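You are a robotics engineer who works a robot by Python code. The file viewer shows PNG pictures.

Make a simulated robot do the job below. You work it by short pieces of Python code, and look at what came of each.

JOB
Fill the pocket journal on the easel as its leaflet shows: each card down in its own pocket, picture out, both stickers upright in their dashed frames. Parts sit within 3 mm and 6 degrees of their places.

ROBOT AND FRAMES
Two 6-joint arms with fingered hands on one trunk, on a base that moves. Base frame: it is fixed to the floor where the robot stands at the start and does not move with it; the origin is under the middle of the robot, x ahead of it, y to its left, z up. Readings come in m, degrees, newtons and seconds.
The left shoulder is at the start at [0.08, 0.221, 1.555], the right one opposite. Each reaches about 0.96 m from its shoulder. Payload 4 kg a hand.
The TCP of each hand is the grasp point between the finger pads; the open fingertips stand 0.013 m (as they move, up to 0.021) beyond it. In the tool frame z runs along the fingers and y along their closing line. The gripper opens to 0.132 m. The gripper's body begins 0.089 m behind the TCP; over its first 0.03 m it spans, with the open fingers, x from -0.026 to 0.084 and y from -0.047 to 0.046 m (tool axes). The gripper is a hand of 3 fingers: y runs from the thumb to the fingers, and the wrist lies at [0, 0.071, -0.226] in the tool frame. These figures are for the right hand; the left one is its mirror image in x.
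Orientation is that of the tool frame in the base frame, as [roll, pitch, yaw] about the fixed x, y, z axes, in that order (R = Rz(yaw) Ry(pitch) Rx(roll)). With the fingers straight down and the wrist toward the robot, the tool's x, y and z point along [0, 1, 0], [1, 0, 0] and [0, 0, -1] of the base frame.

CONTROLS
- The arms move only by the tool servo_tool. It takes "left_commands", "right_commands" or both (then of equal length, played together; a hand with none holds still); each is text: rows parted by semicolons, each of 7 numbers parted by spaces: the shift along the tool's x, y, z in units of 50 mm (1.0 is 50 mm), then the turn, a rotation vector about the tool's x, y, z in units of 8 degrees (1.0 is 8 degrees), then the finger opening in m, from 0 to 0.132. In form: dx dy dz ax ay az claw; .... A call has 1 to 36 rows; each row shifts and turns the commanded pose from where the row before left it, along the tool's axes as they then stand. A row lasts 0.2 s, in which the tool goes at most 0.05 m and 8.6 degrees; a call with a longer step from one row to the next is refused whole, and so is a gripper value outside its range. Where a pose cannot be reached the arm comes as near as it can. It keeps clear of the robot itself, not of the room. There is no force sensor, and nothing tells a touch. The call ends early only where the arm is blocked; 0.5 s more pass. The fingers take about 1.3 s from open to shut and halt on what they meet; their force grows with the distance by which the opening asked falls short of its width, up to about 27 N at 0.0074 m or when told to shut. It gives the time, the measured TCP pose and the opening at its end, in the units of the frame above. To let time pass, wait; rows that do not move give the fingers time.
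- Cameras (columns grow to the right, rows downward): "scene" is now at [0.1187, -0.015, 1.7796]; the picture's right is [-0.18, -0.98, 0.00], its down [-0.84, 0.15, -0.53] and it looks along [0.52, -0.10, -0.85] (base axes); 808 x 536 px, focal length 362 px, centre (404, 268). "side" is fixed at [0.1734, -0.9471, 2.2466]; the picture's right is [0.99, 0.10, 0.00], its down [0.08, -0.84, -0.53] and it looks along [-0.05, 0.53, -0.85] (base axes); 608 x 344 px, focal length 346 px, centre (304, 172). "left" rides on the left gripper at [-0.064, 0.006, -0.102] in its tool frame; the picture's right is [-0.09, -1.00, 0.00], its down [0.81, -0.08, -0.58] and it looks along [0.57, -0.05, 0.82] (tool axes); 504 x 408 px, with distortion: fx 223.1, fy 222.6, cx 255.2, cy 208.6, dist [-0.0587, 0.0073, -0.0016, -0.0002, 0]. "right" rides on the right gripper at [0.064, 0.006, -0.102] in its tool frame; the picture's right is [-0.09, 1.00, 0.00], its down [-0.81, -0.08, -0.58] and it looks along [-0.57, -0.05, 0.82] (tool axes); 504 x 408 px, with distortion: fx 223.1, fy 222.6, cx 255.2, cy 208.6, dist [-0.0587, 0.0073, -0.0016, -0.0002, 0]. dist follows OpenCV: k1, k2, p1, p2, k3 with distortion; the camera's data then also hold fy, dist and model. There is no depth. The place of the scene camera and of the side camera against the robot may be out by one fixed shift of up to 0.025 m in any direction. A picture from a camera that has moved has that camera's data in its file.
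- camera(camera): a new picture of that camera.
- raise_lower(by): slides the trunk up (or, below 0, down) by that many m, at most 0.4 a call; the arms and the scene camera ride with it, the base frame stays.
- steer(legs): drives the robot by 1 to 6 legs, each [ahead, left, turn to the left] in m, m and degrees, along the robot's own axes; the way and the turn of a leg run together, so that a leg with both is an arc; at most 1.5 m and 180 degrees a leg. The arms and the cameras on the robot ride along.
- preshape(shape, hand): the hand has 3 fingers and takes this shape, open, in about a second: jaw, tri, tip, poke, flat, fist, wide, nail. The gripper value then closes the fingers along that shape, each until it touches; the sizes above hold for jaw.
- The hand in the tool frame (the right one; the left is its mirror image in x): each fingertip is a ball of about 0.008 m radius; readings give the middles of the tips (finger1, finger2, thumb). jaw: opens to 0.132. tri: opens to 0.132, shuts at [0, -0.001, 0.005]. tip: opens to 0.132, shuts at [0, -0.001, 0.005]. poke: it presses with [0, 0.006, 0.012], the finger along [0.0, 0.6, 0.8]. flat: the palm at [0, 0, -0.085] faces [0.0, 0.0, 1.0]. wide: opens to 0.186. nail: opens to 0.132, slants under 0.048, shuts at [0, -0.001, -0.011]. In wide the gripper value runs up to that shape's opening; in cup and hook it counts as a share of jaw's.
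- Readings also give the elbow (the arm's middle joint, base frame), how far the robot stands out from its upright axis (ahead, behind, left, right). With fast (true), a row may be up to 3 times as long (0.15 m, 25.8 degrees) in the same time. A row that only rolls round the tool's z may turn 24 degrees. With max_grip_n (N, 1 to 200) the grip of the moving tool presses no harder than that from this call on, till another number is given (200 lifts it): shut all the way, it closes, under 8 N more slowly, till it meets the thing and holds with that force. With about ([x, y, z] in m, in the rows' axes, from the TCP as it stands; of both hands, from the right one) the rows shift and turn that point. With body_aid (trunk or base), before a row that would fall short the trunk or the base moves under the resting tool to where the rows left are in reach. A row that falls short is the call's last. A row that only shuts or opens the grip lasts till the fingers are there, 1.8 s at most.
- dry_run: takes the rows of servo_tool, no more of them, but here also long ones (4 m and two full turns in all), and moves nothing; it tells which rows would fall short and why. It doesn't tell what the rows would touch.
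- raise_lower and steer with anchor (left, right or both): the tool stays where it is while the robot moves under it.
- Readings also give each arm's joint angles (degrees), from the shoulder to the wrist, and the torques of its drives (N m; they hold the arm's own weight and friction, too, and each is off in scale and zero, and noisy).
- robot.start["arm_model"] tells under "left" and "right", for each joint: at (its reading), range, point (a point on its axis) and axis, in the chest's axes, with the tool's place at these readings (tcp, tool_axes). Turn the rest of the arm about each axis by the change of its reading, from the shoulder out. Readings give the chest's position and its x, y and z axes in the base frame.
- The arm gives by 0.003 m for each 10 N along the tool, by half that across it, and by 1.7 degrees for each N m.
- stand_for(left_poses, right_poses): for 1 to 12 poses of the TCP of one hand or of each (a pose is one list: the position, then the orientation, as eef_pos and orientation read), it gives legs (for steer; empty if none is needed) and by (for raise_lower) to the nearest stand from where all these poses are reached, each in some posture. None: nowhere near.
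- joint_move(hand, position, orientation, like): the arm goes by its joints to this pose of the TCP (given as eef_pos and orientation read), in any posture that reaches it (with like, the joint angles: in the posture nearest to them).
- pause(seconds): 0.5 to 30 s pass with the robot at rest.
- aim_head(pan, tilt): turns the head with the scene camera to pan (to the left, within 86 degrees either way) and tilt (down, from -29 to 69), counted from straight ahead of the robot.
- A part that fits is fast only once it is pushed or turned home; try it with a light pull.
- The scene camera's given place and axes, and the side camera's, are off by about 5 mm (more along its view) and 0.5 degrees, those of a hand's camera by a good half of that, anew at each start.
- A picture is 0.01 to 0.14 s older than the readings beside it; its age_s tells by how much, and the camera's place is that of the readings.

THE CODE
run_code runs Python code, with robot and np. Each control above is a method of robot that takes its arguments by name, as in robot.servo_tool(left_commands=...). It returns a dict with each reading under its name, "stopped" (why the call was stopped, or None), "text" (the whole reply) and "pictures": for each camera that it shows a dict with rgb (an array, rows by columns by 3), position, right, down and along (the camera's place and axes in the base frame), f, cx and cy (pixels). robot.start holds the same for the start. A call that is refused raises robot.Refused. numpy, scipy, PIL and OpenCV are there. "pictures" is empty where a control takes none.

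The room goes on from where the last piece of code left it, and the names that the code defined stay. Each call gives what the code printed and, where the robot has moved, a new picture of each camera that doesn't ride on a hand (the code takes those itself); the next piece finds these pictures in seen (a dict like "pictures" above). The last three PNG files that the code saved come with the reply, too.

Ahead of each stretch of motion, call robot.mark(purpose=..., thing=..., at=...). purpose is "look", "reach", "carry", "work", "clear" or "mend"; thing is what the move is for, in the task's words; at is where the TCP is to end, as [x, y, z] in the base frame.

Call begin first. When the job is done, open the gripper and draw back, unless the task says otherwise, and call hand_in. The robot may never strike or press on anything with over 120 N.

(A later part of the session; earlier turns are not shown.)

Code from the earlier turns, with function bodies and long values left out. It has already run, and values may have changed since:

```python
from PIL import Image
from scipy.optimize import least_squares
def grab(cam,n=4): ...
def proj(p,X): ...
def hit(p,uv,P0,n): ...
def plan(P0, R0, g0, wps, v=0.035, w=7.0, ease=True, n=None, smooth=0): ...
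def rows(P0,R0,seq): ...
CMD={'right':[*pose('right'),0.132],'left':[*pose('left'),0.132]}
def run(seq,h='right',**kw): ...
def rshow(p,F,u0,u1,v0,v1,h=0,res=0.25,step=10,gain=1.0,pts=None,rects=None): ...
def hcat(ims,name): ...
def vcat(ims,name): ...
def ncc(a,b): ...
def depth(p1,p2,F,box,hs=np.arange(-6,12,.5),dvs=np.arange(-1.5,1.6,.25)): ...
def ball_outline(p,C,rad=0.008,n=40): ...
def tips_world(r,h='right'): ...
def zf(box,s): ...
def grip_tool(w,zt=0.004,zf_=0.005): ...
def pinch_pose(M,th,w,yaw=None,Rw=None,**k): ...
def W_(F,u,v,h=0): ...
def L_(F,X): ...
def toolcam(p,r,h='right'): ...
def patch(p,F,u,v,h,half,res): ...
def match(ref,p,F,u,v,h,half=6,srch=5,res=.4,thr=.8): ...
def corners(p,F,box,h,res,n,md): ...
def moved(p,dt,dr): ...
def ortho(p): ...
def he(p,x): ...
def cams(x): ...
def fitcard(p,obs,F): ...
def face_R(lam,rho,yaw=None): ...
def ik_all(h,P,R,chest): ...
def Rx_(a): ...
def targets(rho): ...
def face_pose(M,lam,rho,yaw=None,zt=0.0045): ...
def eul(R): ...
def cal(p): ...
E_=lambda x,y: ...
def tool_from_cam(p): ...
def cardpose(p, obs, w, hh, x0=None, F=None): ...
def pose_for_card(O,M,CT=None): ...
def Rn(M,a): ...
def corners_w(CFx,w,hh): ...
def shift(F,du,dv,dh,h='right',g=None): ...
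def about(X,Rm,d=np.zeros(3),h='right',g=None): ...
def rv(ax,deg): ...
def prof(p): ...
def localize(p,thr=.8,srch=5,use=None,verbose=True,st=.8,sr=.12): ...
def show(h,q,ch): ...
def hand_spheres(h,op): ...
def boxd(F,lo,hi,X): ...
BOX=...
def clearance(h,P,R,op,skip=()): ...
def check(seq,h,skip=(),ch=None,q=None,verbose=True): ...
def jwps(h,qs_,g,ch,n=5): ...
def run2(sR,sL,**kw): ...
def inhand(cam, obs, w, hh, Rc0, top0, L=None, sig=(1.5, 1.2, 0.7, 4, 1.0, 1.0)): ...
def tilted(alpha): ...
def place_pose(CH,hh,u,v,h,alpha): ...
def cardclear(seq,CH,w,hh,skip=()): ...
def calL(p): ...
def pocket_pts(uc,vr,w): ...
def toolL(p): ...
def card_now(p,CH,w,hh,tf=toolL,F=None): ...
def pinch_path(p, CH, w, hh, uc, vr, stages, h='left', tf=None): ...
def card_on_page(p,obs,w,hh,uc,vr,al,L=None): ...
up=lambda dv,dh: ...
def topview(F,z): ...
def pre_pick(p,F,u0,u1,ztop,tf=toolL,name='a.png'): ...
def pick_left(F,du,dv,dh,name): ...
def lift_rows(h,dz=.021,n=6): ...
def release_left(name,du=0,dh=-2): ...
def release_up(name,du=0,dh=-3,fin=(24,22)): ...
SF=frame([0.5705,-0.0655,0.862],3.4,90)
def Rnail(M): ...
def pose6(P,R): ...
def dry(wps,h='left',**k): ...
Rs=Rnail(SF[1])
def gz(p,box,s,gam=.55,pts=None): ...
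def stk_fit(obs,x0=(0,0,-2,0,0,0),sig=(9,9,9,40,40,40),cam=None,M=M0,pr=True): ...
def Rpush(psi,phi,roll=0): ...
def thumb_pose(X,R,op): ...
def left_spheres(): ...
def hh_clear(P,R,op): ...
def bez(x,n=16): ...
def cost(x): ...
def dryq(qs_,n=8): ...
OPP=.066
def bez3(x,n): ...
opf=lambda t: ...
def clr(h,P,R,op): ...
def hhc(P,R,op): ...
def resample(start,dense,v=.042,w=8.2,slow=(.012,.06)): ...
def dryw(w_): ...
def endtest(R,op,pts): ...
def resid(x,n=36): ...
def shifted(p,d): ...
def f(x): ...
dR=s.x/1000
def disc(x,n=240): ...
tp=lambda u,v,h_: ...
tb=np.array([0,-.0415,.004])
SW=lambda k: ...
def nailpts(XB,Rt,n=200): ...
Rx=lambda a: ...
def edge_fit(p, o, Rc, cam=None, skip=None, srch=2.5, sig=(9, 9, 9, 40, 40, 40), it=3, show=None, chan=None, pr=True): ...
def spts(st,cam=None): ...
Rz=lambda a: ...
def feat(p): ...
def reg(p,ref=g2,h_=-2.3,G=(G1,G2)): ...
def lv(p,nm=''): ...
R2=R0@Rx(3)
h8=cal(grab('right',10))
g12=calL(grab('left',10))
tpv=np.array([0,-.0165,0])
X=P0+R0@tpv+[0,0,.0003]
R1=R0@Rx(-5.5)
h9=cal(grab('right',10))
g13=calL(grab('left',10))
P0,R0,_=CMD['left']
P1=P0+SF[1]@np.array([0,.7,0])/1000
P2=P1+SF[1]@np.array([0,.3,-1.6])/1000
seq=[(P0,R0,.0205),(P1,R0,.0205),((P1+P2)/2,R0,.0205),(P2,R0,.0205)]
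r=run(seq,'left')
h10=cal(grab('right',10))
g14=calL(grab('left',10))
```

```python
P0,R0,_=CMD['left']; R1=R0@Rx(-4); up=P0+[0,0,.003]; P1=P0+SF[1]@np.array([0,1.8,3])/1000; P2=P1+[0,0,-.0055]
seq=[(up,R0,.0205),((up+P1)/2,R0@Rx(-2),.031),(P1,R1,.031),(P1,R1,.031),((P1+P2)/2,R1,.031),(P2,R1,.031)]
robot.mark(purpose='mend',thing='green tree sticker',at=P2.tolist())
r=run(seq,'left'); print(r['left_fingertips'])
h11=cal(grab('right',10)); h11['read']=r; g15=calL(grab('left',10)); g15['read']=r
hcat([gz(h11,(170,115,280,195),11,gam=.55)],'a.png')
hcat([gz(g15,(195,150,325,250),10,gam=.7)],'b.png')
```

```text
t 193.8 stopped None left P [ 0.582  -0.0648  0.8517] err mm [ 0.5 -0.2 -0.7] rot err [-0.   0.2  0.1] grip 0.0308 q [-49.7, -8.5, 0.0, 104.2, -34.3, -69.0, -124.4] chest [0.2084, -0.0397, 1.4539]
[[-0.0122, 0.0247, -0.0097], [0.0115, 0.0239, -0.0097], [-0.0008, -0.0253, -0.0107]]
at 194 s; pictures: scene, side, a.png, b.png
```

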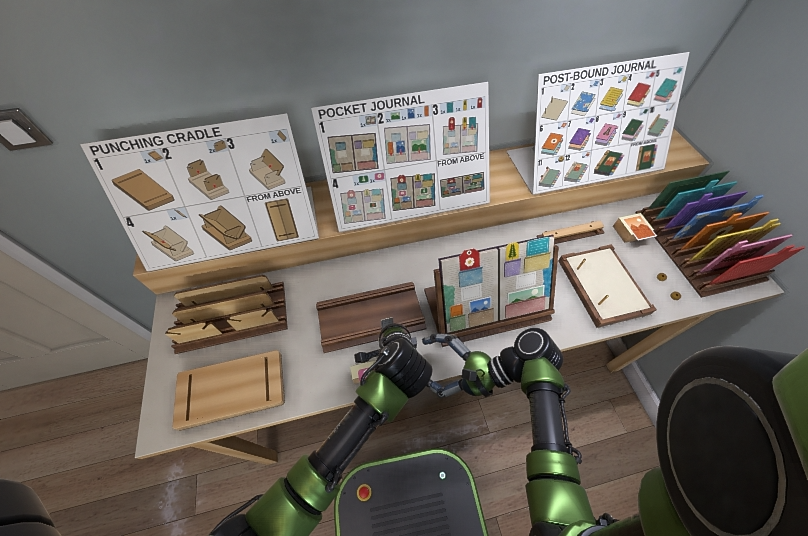

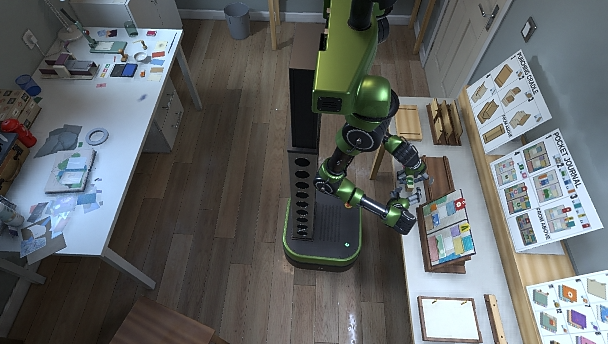

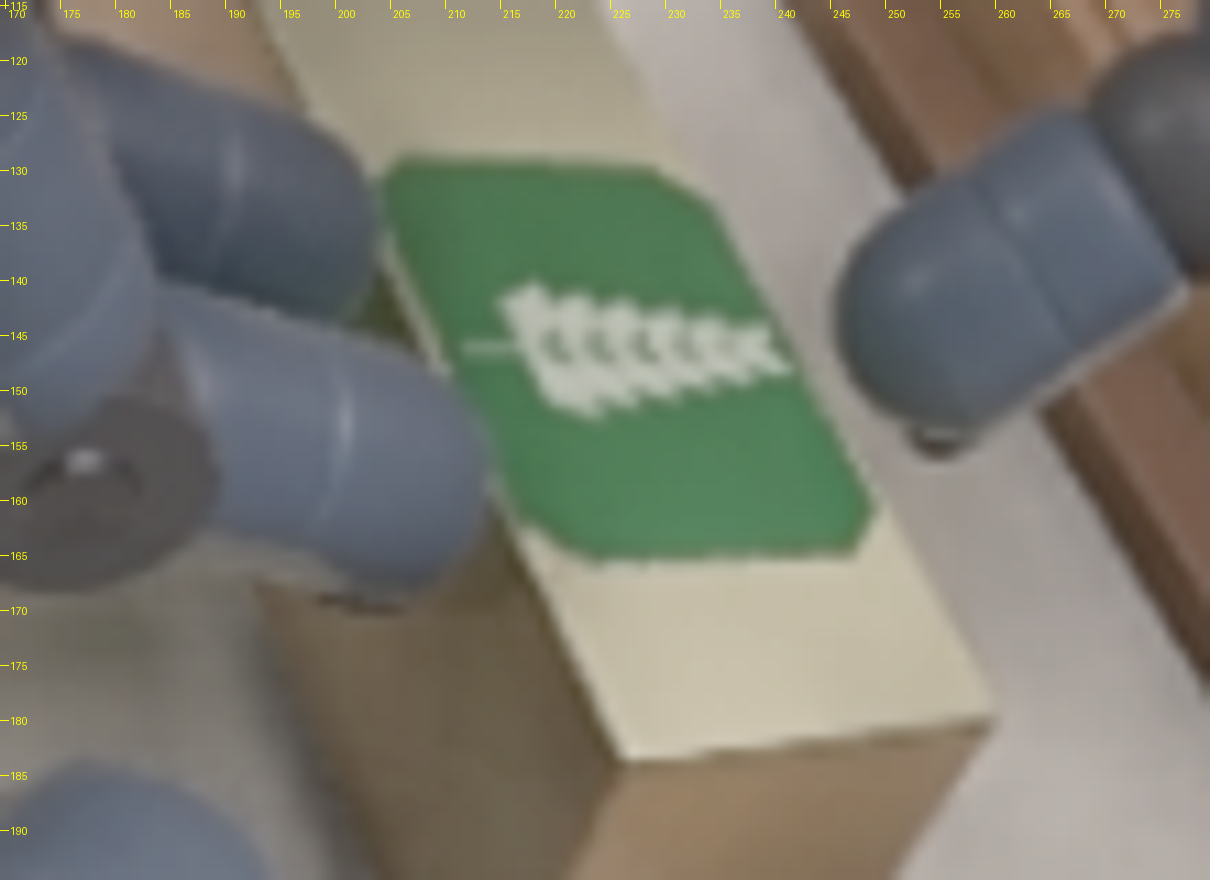

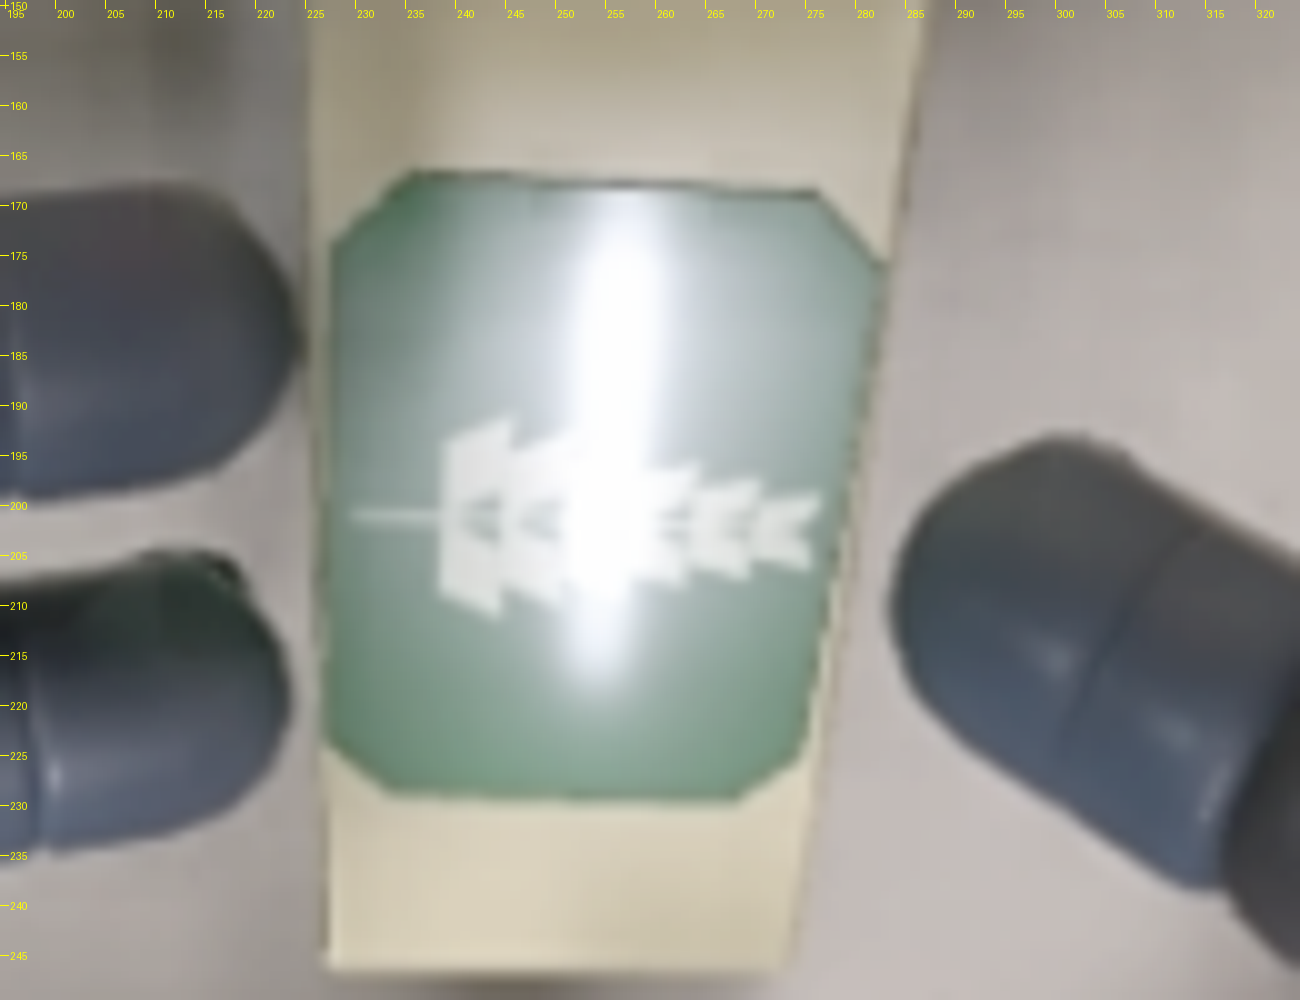

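```python
P0,R0,_=CMD['left']; P1=P0+SF[1]@np.array([0,-.5,1.2])/1000
robot.mark(purpose='mend',thing='green tree sticker',at=P1.tolist())
r=run([(P1,R0,.031),(P1,R0,.016)],'left',max_grip_n=6); print(r['left_fingertips'])
h12=cal(grab('right',10)); h12['read']=r; g16=calL(grab('left',10)); g16['read']=r
hcat([gz(h12,(170,115,280,195),11,gam=.55)],'a.png')
hcat([gz(g16,(195,150,325,250),10,gam=.7)],'b.png')
```

```text
t 195.1 stopped None left P [ 0.5812 -0.0654  0.8536] err mm [ 0.2 -0.7 -0. ] rot err [-0.1 -0.   0. ] grip 0.0237 q [-49.7, -8.6, 0.0, 104.5, -34.4, -69.1, -124.4] chest [0.2079, -0.0412, 1.4541]
[[-0.0118, 0.0203, -0.0112], [0.0118, 0.0187, -0.0107], [0.0001, -0.0181, -0.0143]]
at 195 s; pictures: scene, side, a.png, b.png
```

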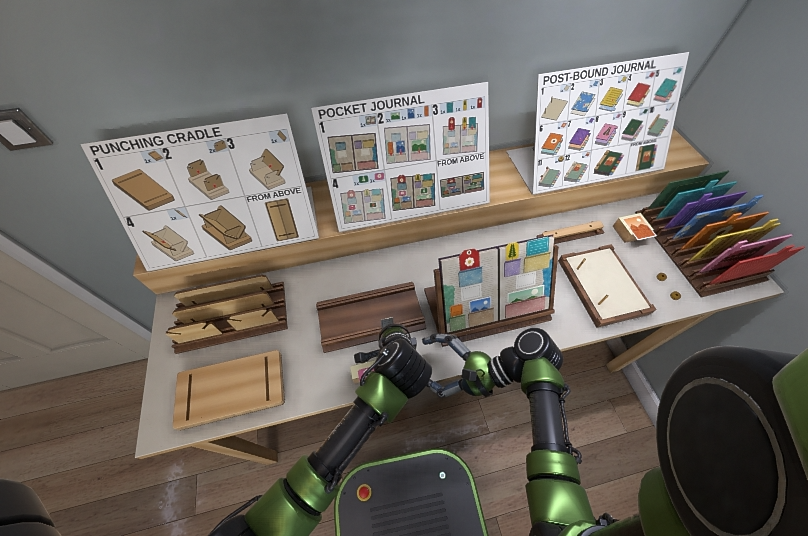

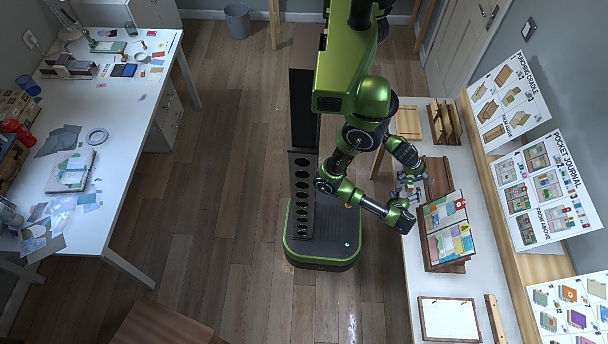

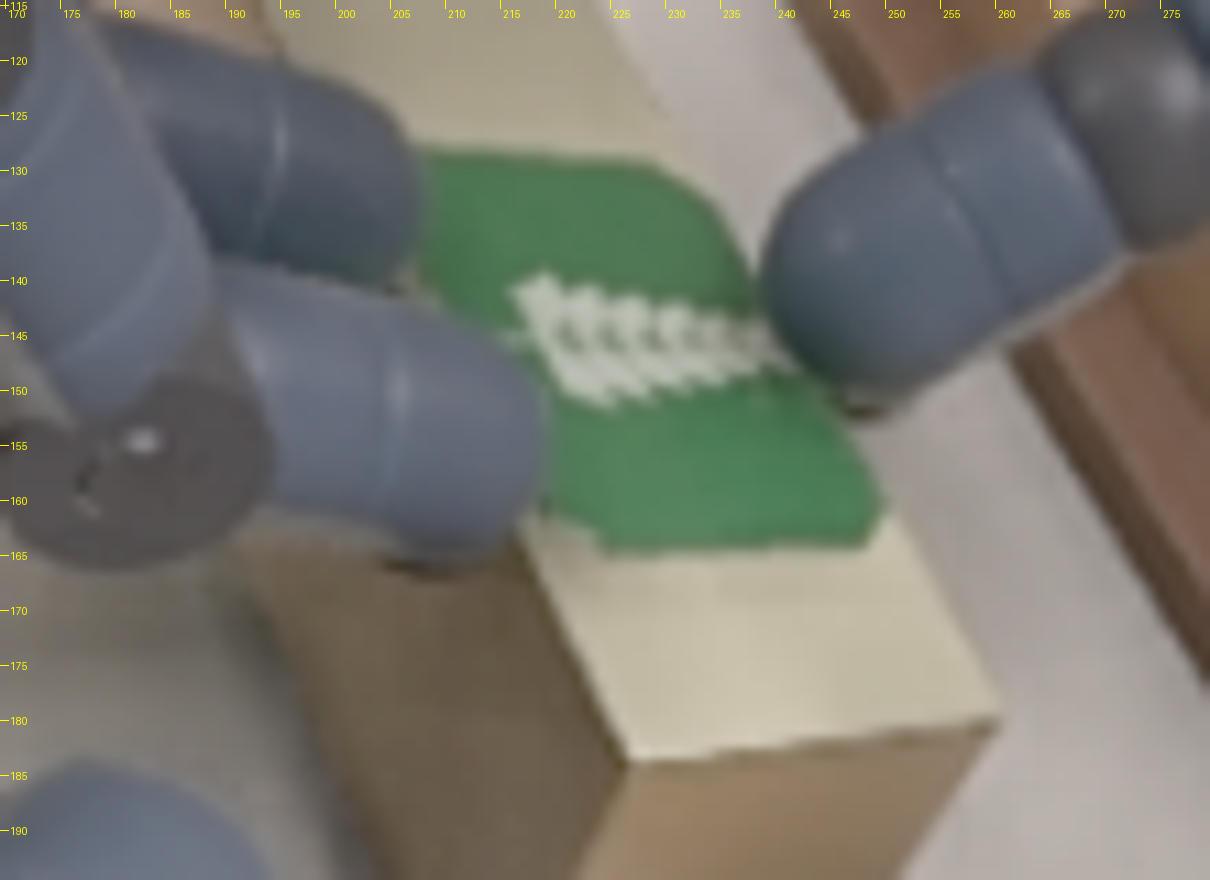

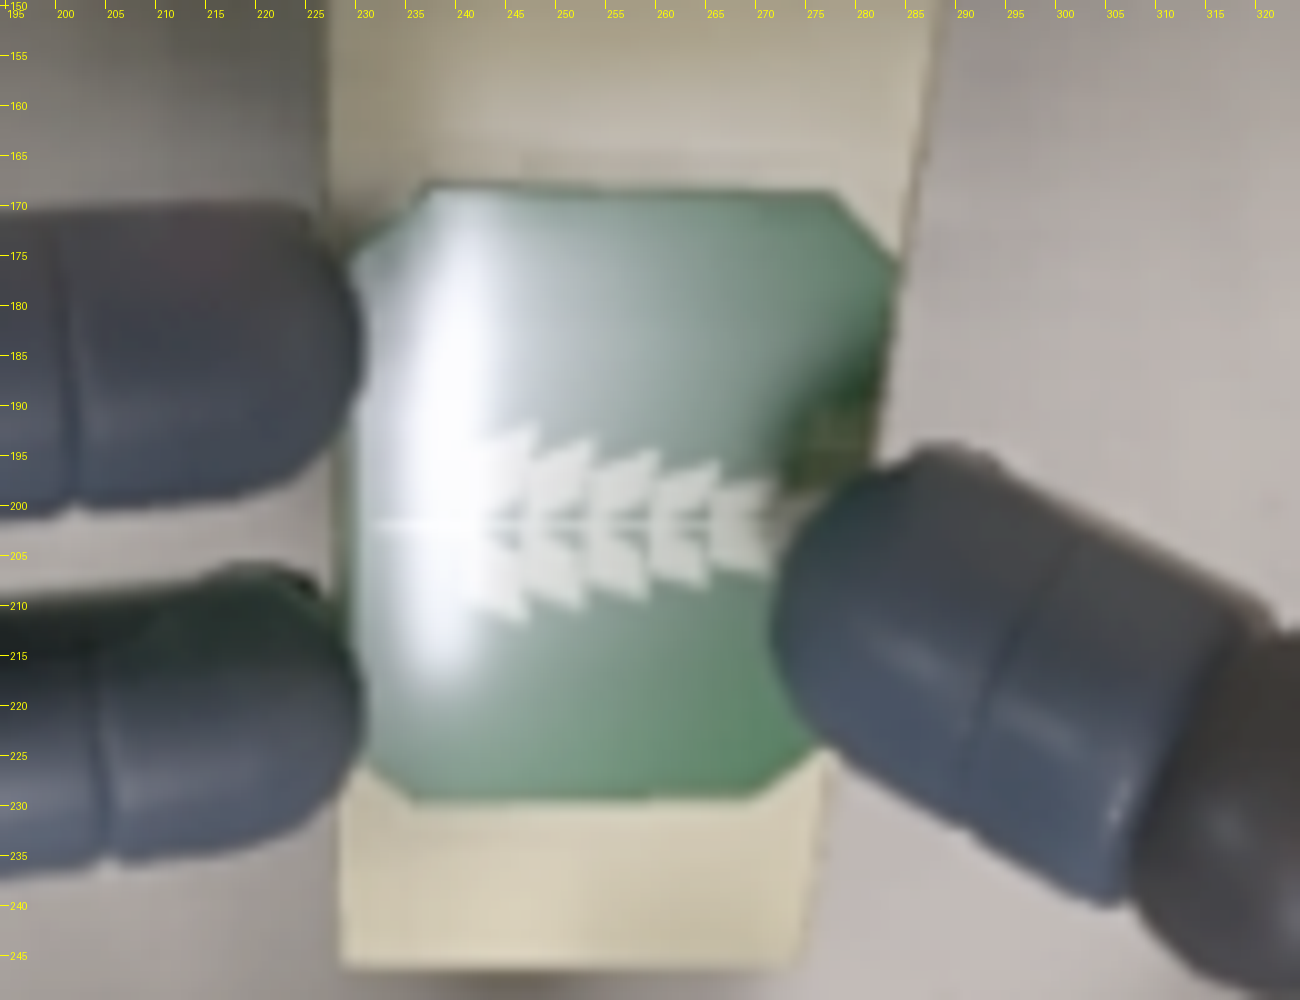

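```python
P0,R0,g0=CMD['left']
seq=[(P0+[0,0,z/1000],R0,g0) for z in(1.2,2.6,4.2,6,8,10)]
robot.mark(purpose='carry',thing='green tree sticker',at=seq[-1][0].tolist())
r=run(seq,'left'); print(r['left_fingertips'])
h13=cal(grab('right',10)); h13['read']=r; g17=calL(grab('left',10)); g17['read']=r
hcat([gz(h13,(170,105,280,185),11,gam=.55)],'a.png')
hcat([gz(g17,(195,150,325,250),10,gam=.7)],'b.png')
```

```text
t 196.9 stopped None left P [ 0.5808 -0.0657  0.8627] err mm [-0.2 -1.  -0.9] rot err [-0.1  0.1 -0. ] grip 0.017 q [-49.6, -8.6, 0.0, 106.0, -34.0, -70.4, -125.4] chest [0.209, -0.0407, 1.4555]
[[-0.0121, 0.0159, -0.0108], [0.0118, 0.0157, -0.0108], [0.0, -0.0179, -0.0118]]
at 197 s; pictures: scene, side, a.png, b.png
```

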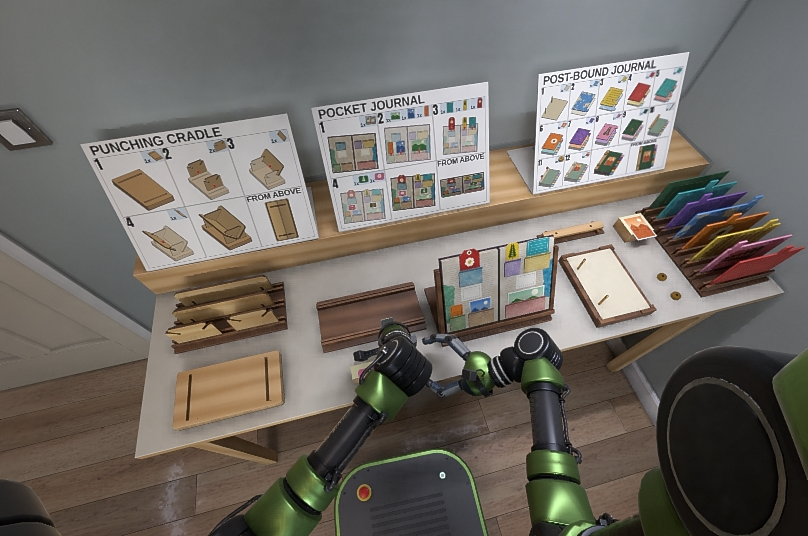

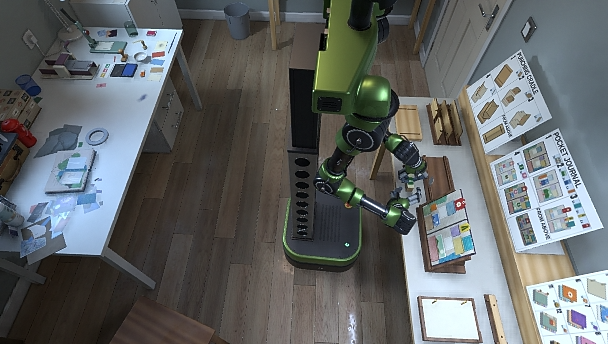

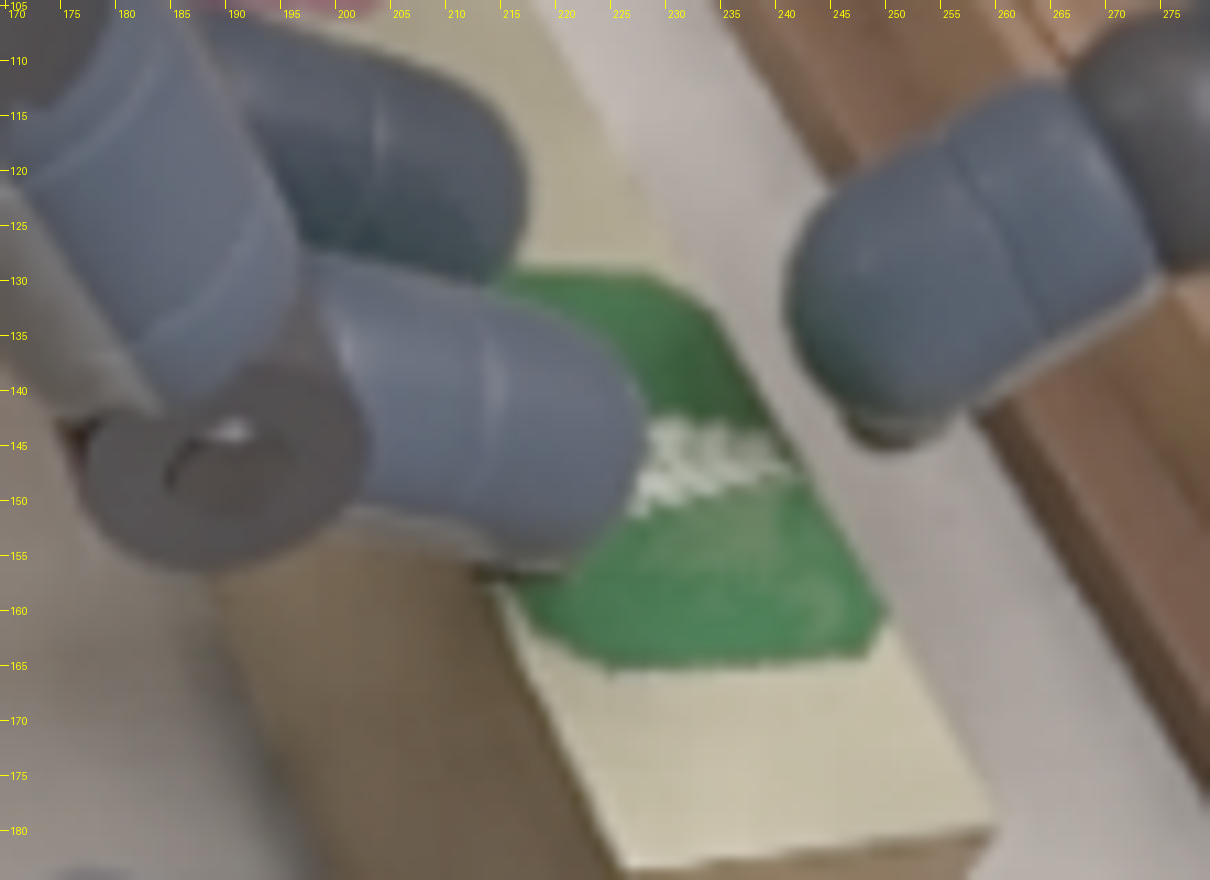

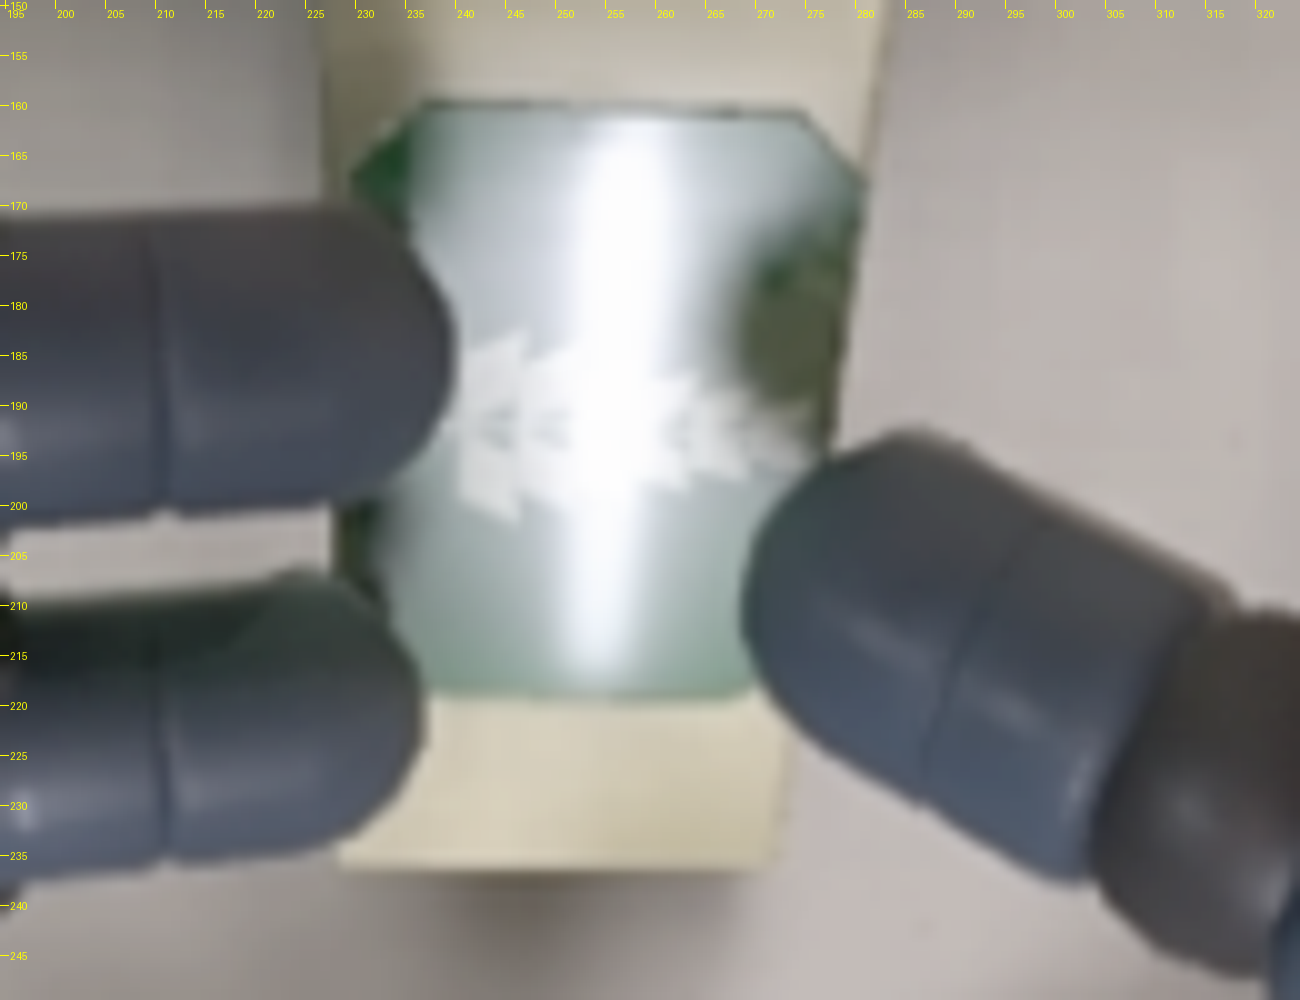

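```python
BK={'FR':(34.3,-3.8,-2.8),'BR':(34.3,25.4,-2.8)}
def fitR(p,obs,d0=None):
    d0=dR if d0 is None else d0
    s=least_squares(lambda x:np.r_[np.ravel([proj(shifted(p,x/1000),W_(SF,*X))[0]-uv for X,uv in obs])/.4,(x-d0*1000)/4],d0*1000); print('dR',s.x.round(1),(s.fun[:-3]*.4).round(1)); return s.x/1000
Pl,Rl=toolL(g17)
st17=stk_fit({'BLb':(229.6,167.0),'BLs':(237.0,159.5),'TLs':(274.8,160.6),'TLt':(281.2,168.0)},x0=(0,0,5,-3,0,0),sig=(9,9,9,.3,.3,9))
print('sticker by left cam',L_(SF,Pl+Rl@st17[0]).round(1),[L_(SF,hit(g17,uv,Pl+Rl@st17[0]-[0,0,.0005],np.array([0,0,1.]))).round(1) for uv in[(228.3,236.6),(271.3,236.7)]])
dR=fitR(h13,[(BK['FR'],(226.3,183.6)),(BK['BR'],(260.2,180.0)),((-18,13+10.3-2.2,-2.3),(228.5,129.3)),((22,13+10.3-2.2,-2.3),(248.3,164.3))])
Pt,Rt=tool_from_cam(h13); offR=CMD['right'][0]-(Pt+dR); print(offR*1000,L_(SF,Pt+dR+Rt@tb).round(1))
hp=shifted(h13,dR); print([L_(SF,hit(hp,uv,W_(SF,0,0,-2.3),np.array([0,0,1.]))).round(1) for uv in[(228.5,129.3),(248.3,164.3),(224.8,165.7),(250.2,160.2)]])
```

```text
pose [-0.41  0.04  2.83 -3.01  0.04 -2.6 ] sd [0.4 0.2 0.9 0.3 0.3 0.5] res [ 0.2 -0.6 -0.4  0.6  0.3  0.4 -0.1 -0.5]
sticker by left cam [ 1.  10.8 -2.7] [array([36.2, -4.9, -3.2]), array([36. , 24.2, -3.2])]
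dR [ 3.8  2.8 -4.7] [-1.  -0.8  0.3 -1.3  0.1  0.3  0.7  1.8]
[-4.0963 -0.5624  4.8761] [ 43.4 -36.8  -1.9]
[array([-18.4,  21.2,  -2.3]), array([20.2, 21.4, -2.3]), array([20. ,  1.7, -2.3]), array([16.2, 25.1, -2.3])]
at 197 s; pictures: none, as the robot has not moved
```

```python
X=Pt+np.array([.0021,-.0037,.0011])+Rt@tb; print(L_(SF,X).round(1),proj(g17,X))
c=proj(g17,X)[0]
hcat([gz(g17,(int(c[0])-35,int(c[1])-30,int(c[0])+35,int(c[1])+30),12,gam=.6,pts=list(ball_outline(g17,X,.009,16)))],'a.png')
hcat([Image.fromarray(h13['rgb']).resize((655,530),Image.LANCZOS),Image.fromarray(g17['rgb']).resize((655,530),Image.LANCZOS)],'b.png')
```

```text
[ 49.8 -38.9   3.9] [[177.7268 257.9671]]
at 197 s; pictures: a.png, b.png
```

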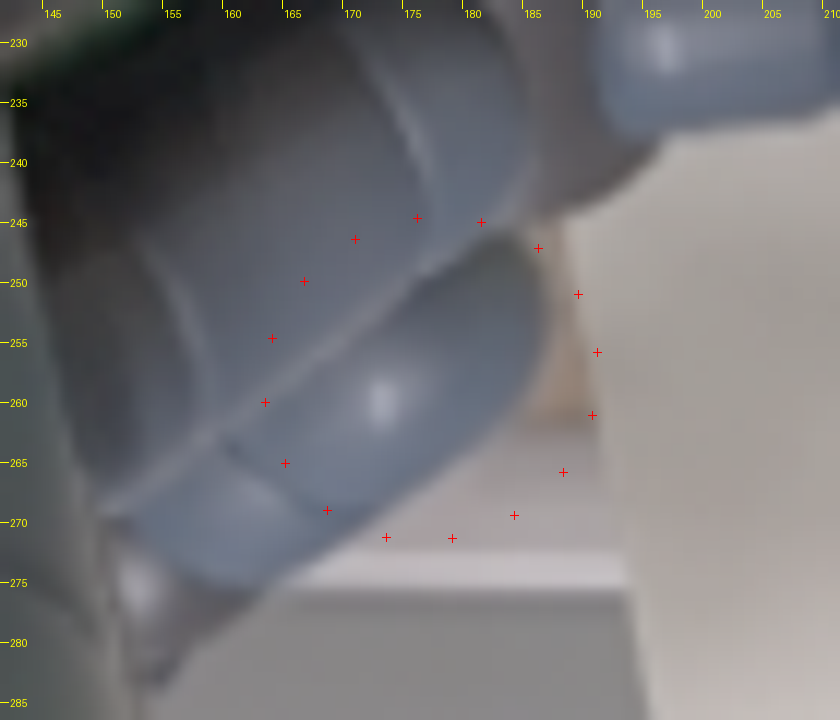

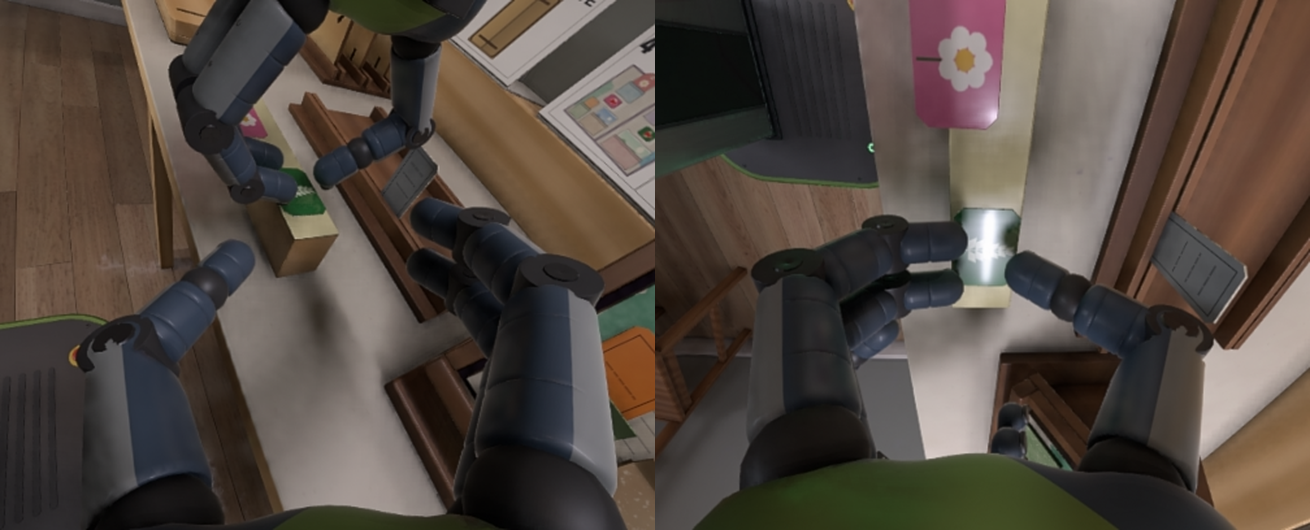

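```python
obs=[((36.2,-4.9,-3.2),(226.3,183.6)),((36.0,24.2,-3.2),(260.2,180.0)),((-19,21.1,-2.7),(228.5,129.3)),((21,21.1,-2.7),(248.3,164.3))]
s=least_squares(lambda x:np.r_[np.ravel([proj(shifted(h13,x/1000),W_(SF,*X))[0]-uv for X,uv in obs])/.7,(proj(g17,Pt+x/1000+Rt@tb)[0]-[173.6,253.5])/.6],np.zeros(3)); print(s.x.round(1),s.fun.round(1))
dR=s.x/1000; offR=CMD['right'][0]-(Pt+dR); print(offR*1000,L_(SF,Pt+dR+Rt@tb).round(1))
Rdg=Rpush(55,20,-6)
tpd=lambda u,v,h_,R=Rdg:(thumb_pose(W_(SF,u,v,h_),R,OPP)+offR,R,OPP)
P0,R0,g0=CMD['left']
Rst=Rs@Rx(-4.6); PLh=P0+SF[1]@np.array([0,0,26])/1000
sL=plan(P0,R0,g0,[(PLh,Rst,.047)],n=3)+[(PLh,Rst,.047)]*4
sR=[CMD['right']]+plan(*CMD['right'],[tpd(42,-16,16,Rpush(55,19,-15)),tpd(22,6,16),tpd(5,12,11.5)],n=6,smooth=1)
keep=list(CMD['left'])
def left_spheres():
    P,R,g=CMD['left']; o=g/2; S_=[((0,-o-.009,-.011),.009),((0,-o-.03,-.024),.0105),((0,-.055-o*.4,-.05),.012),((0,-.04,-.08),.012),((0,-o-.01,-.003),.004)]
    for s in(-1,1): S_+=[((s*.012,o+.008,-.011),.009),((s*.012,o+.019,-.016),.009),((s*.012,o+.03,-.022),.0095),((s*.012,o*.7+.04,-.034),.01),((s*.012,.05+o*.4,-.046),.012),((s*.012,.04,-.08),.012)]
    S_+=[((0,-.018,-.112),.03),((0,.018,-.112),.03),((0,0,-.14),.042),((0,.035,-.183),.045),((0,.071,-.226),.06),((-.068,.006,-.106),.02)]
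    return P+np.array([s[0] for s in S_])@R.T,np.array([s[1] for s in S_])
hs=[]
for a_,b_ in zip(sL,sR): CMD['left']=list(a_); hs.append((float(hh_clear(b_[0]-offR,b_[1],b_[2])[0]),clearance('right',b_[0]-offR,b_[1],b_[2])))
CMD['left']=keep; print(hs)
c_,rad=hand_spheres('right',OPP); x=tpd(5,12,5); X=x[0]-offR+c_@x[1].T; print([L_(SF,p_).round().tolist() for p_ in X[:12]])
t=robot.dry_run(right_commands=rows(*CMD['right'][:2],sR),left_commands=rows(*CMD['left'][:2],sL))['text']; print(t[:200])
```

```text
[-0.4 -1.8 -0.7] [ 0.3  0.1 -0.2 -0.8  1.1  0.6  0.7  0.4  1.2  0.7]
[0.1461 3.9832 0.8411] [ 47.7 -41.3   2.2]
[(29.3, (28.5, 'page', 5)), (31.2, (22.7, 'page', 5)), (28.3, (13.1, 'page', 5)), (21.5, (4.7, 'page', 5)), (16.9, (5.6, 'page', 6)), (9.0, (-3.7, 'page', 6)), (7.7, (4.5, 'block', 0))]
[[5.0, 12.0, 5.0], [20.0, -6.0, 13.0], [36.0, -25.0, 20.0], [69.0, -26.0, 33.0], [53.0, 81.0, 2.0], [76.0, 85.0, 9.0], [100.0, 65.0, 20.0], [116.0, 31.0, 30.0], [45.0, 83.0, 24.0], [68.0, 88.0, 32.0], [92.0, 67.0, 43.0], [108.0, 33.0, 53.0]]
every row is in reach
left fingertips at the last pose, as now bent (base frame): [[0.565, -0.055, 0.901], [0.567, -0.079, 0.901], [0.599, -0.065, 0.9]]
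right fingertips at the last pose, as now bent
at 197 s; pictures: scene, side
```

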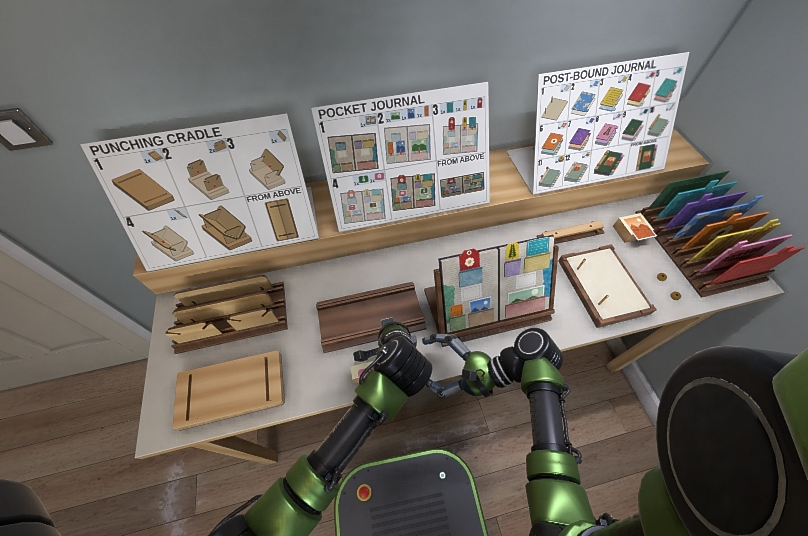

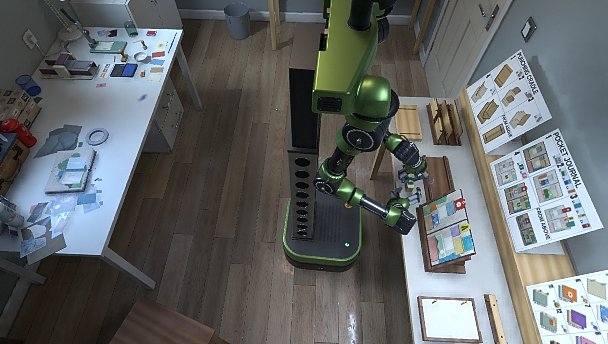

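```python
Rdg=Rpush(52,17,-2); OPD=.032
tpd=lambda u,v,h_,R=Rdg,op=OPD:(thumb_pose(W_(SF,u,v,h_),R,op)+offR,R,op)
P0,R0,g0=CMD['left']; PLh=P0+SF[1]@np.array([0,0,32])/1000
sL=plan(P0,R0,g0,[(PLh,Rst,.047)],n=3)+[(PLh,Rst,.047)]*4
sR=plan(*CMD['right'],[tpd(40,-30,14,Rpush(54,17,-20),.045),tpd(20,-6,19,Rpush(53,17,-7)),tpd(5,12,11.5)],n=7,smooth=1)
keep=list(CMD['left']); hs=[]
for a_,b_ in zip(sL,sR): CMD['left']=list(a_); hs.append((float(hh_clear(b_[0]-offR,b_[1],b_[2])[0]),clearance('right',b_[0]-offR,b_[1],b_[2])))
CMD['left']=keep; print(hs)
for x in(tpd(5,12,5),tpd(5,3,5)):
    c_,rad=hand_spheres('right',OPD); X=x[0]-offR+c_@x[1].T; print([L_(SF,p_).round().tolist() for p_ in X[:12]],min((round((boxd(*b,X[1:])-rad[1:]*1000).min(),1),k) for k,b in BOX.items()))
t=robot.dry_run(right_commands=rows(*CMD['right'][:2],sR),left_commands=rows(*CMD['left'][:2],sL))['text']; print(t[:200])
```

```text
[(26.7, (28.3, 'block', 0)), (26.1, (23.6, 'block', 0)), (23.7, (18.3, 'block', 0)), (17.2, (14.1, 'block', 0)), (14.5, (10.4, 'block', 0)), (8.8, (7.9, 'block', 0)), (11.1, (4.5, 'block', 0))]
[[5.0, 12.0, 5.0], [16.0, -11.0, 12.0], [28.0, -35.0, 19.0], [58.0, -43.0, 28.0], [37.0, 50.0, -5.0], [61.0, 53.0, 1.0], [90.0, 38.0, 11.0], [108.0, 9.0, 20.0], [31.0, 53.0, 18.0], [55.0, 56.0, 24.0], [84.0, 42.0, 34.0], [102.0, 13.0, 43.0]] (np.float64(4.6), 'block')
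[[5.0, 3.0, 5.0], [16.0, -20.0, 12.0], [28.0, -44.0, 19.0], [58.0, -52.0, 28.0], [37.0, 41.0, -5.0], [61.0, 44.0, 1.0], [90.0, 29.0, 11.0], [108.0, 0.0, 20.0], [31.0, 44.0, 18.0], [55.0, 47.0, 24.0], [84.0, 33.0, 34.0], [102.0, 4.0, 43.0]] (np.float64(7.9), 'block')
every row is in reach
left fingertips at the last pose, as now bent (base frame): [[0.565, -0.055, 0.907], [0.567, -0.079, 0.907], [0.599, -0.065, 0.905]]
right fingertips at the last pose, as now ben
at 197 s; pictures: scene, side
```

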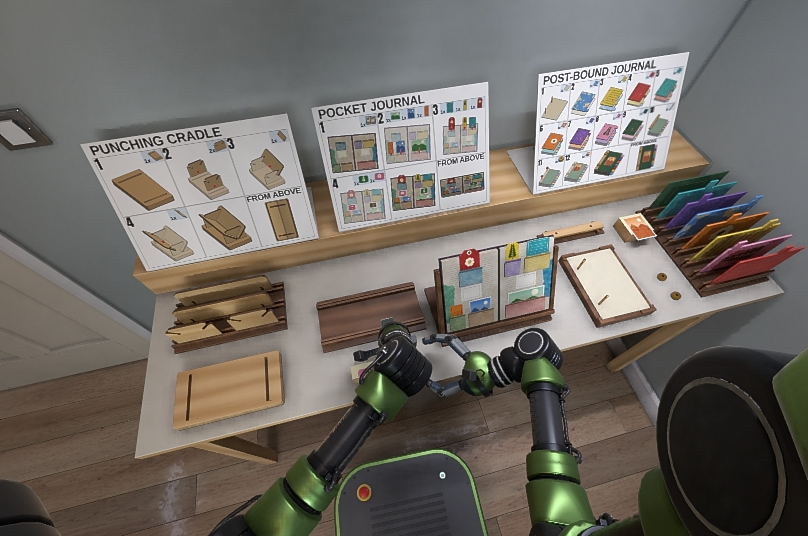

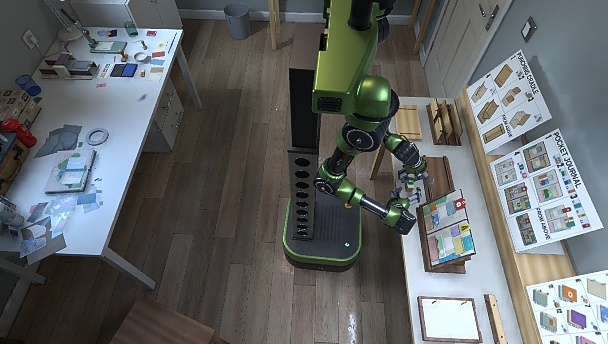

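```python
robot.mark(purpose='mend',thing='green tree sticker',at=(sR[-1][0]-offR).tolist())
r=run2(sR,sL); print(r['right_fingertips'])
h14=cal(grab('right',10)); h14['read']=r; g18=calL(grab('left',10)); g18['read']=r
Pt,Rt=tool_from_cam(h14); tb=np.array([0,-OPD/2-.009,.004]); X=Pt+dR+Rt@tb; print(L_(SF,X).round(1))
hp=shifted(h14,dR)
hcat([gz(h14,(150,150,310,280),8,gam=.6,pts=[proj(hp,W_(SF,*o[0]))[0] for o in obs]+list(ball_outline(hp,X,.009,12)))],'a.png')
hcat([gz(g18,(190,110,320,230),9,gam=.7,pts=[proj(g18,W_(SF,*o[0]))[0] for o in obs]+list(ball_outline(g18,X,.009,12)))],'b.png')
```

```text
t 198.9 stopped None right P [ 0.6038 -0.0863  0.8768] err mm [ 2.3 -3.4  0.5] rot err [ 0.19  0.1  -0.23] grip 0.0323 q [9.7, -15.3, 0.0, 87.9, 71.4, -100.8, -11.5] chest [0.2093, -0.0407, 1.4555]
t 198.9 stopped None left P [ 0.5802 -0.0658  0.8945] err mm [-0.8 -1.1 -1.1] rot err [-0.21  0.09 -0.  ] grip 0.0464 q [-46.1, -5.0, 0.0, 109.4, -26.4, -80.5, -131.7] chest [0.2093, -0.0407, 1.4555]
[[0.0125, 0.0245, 0.005], [-0.012, 0.0243, 0.0051], [0.0, -0.0246, 0.0038]]
[ 5.6 11.5 11.9]
at 199 s; pictures: scene, side, a.png, b.png
```

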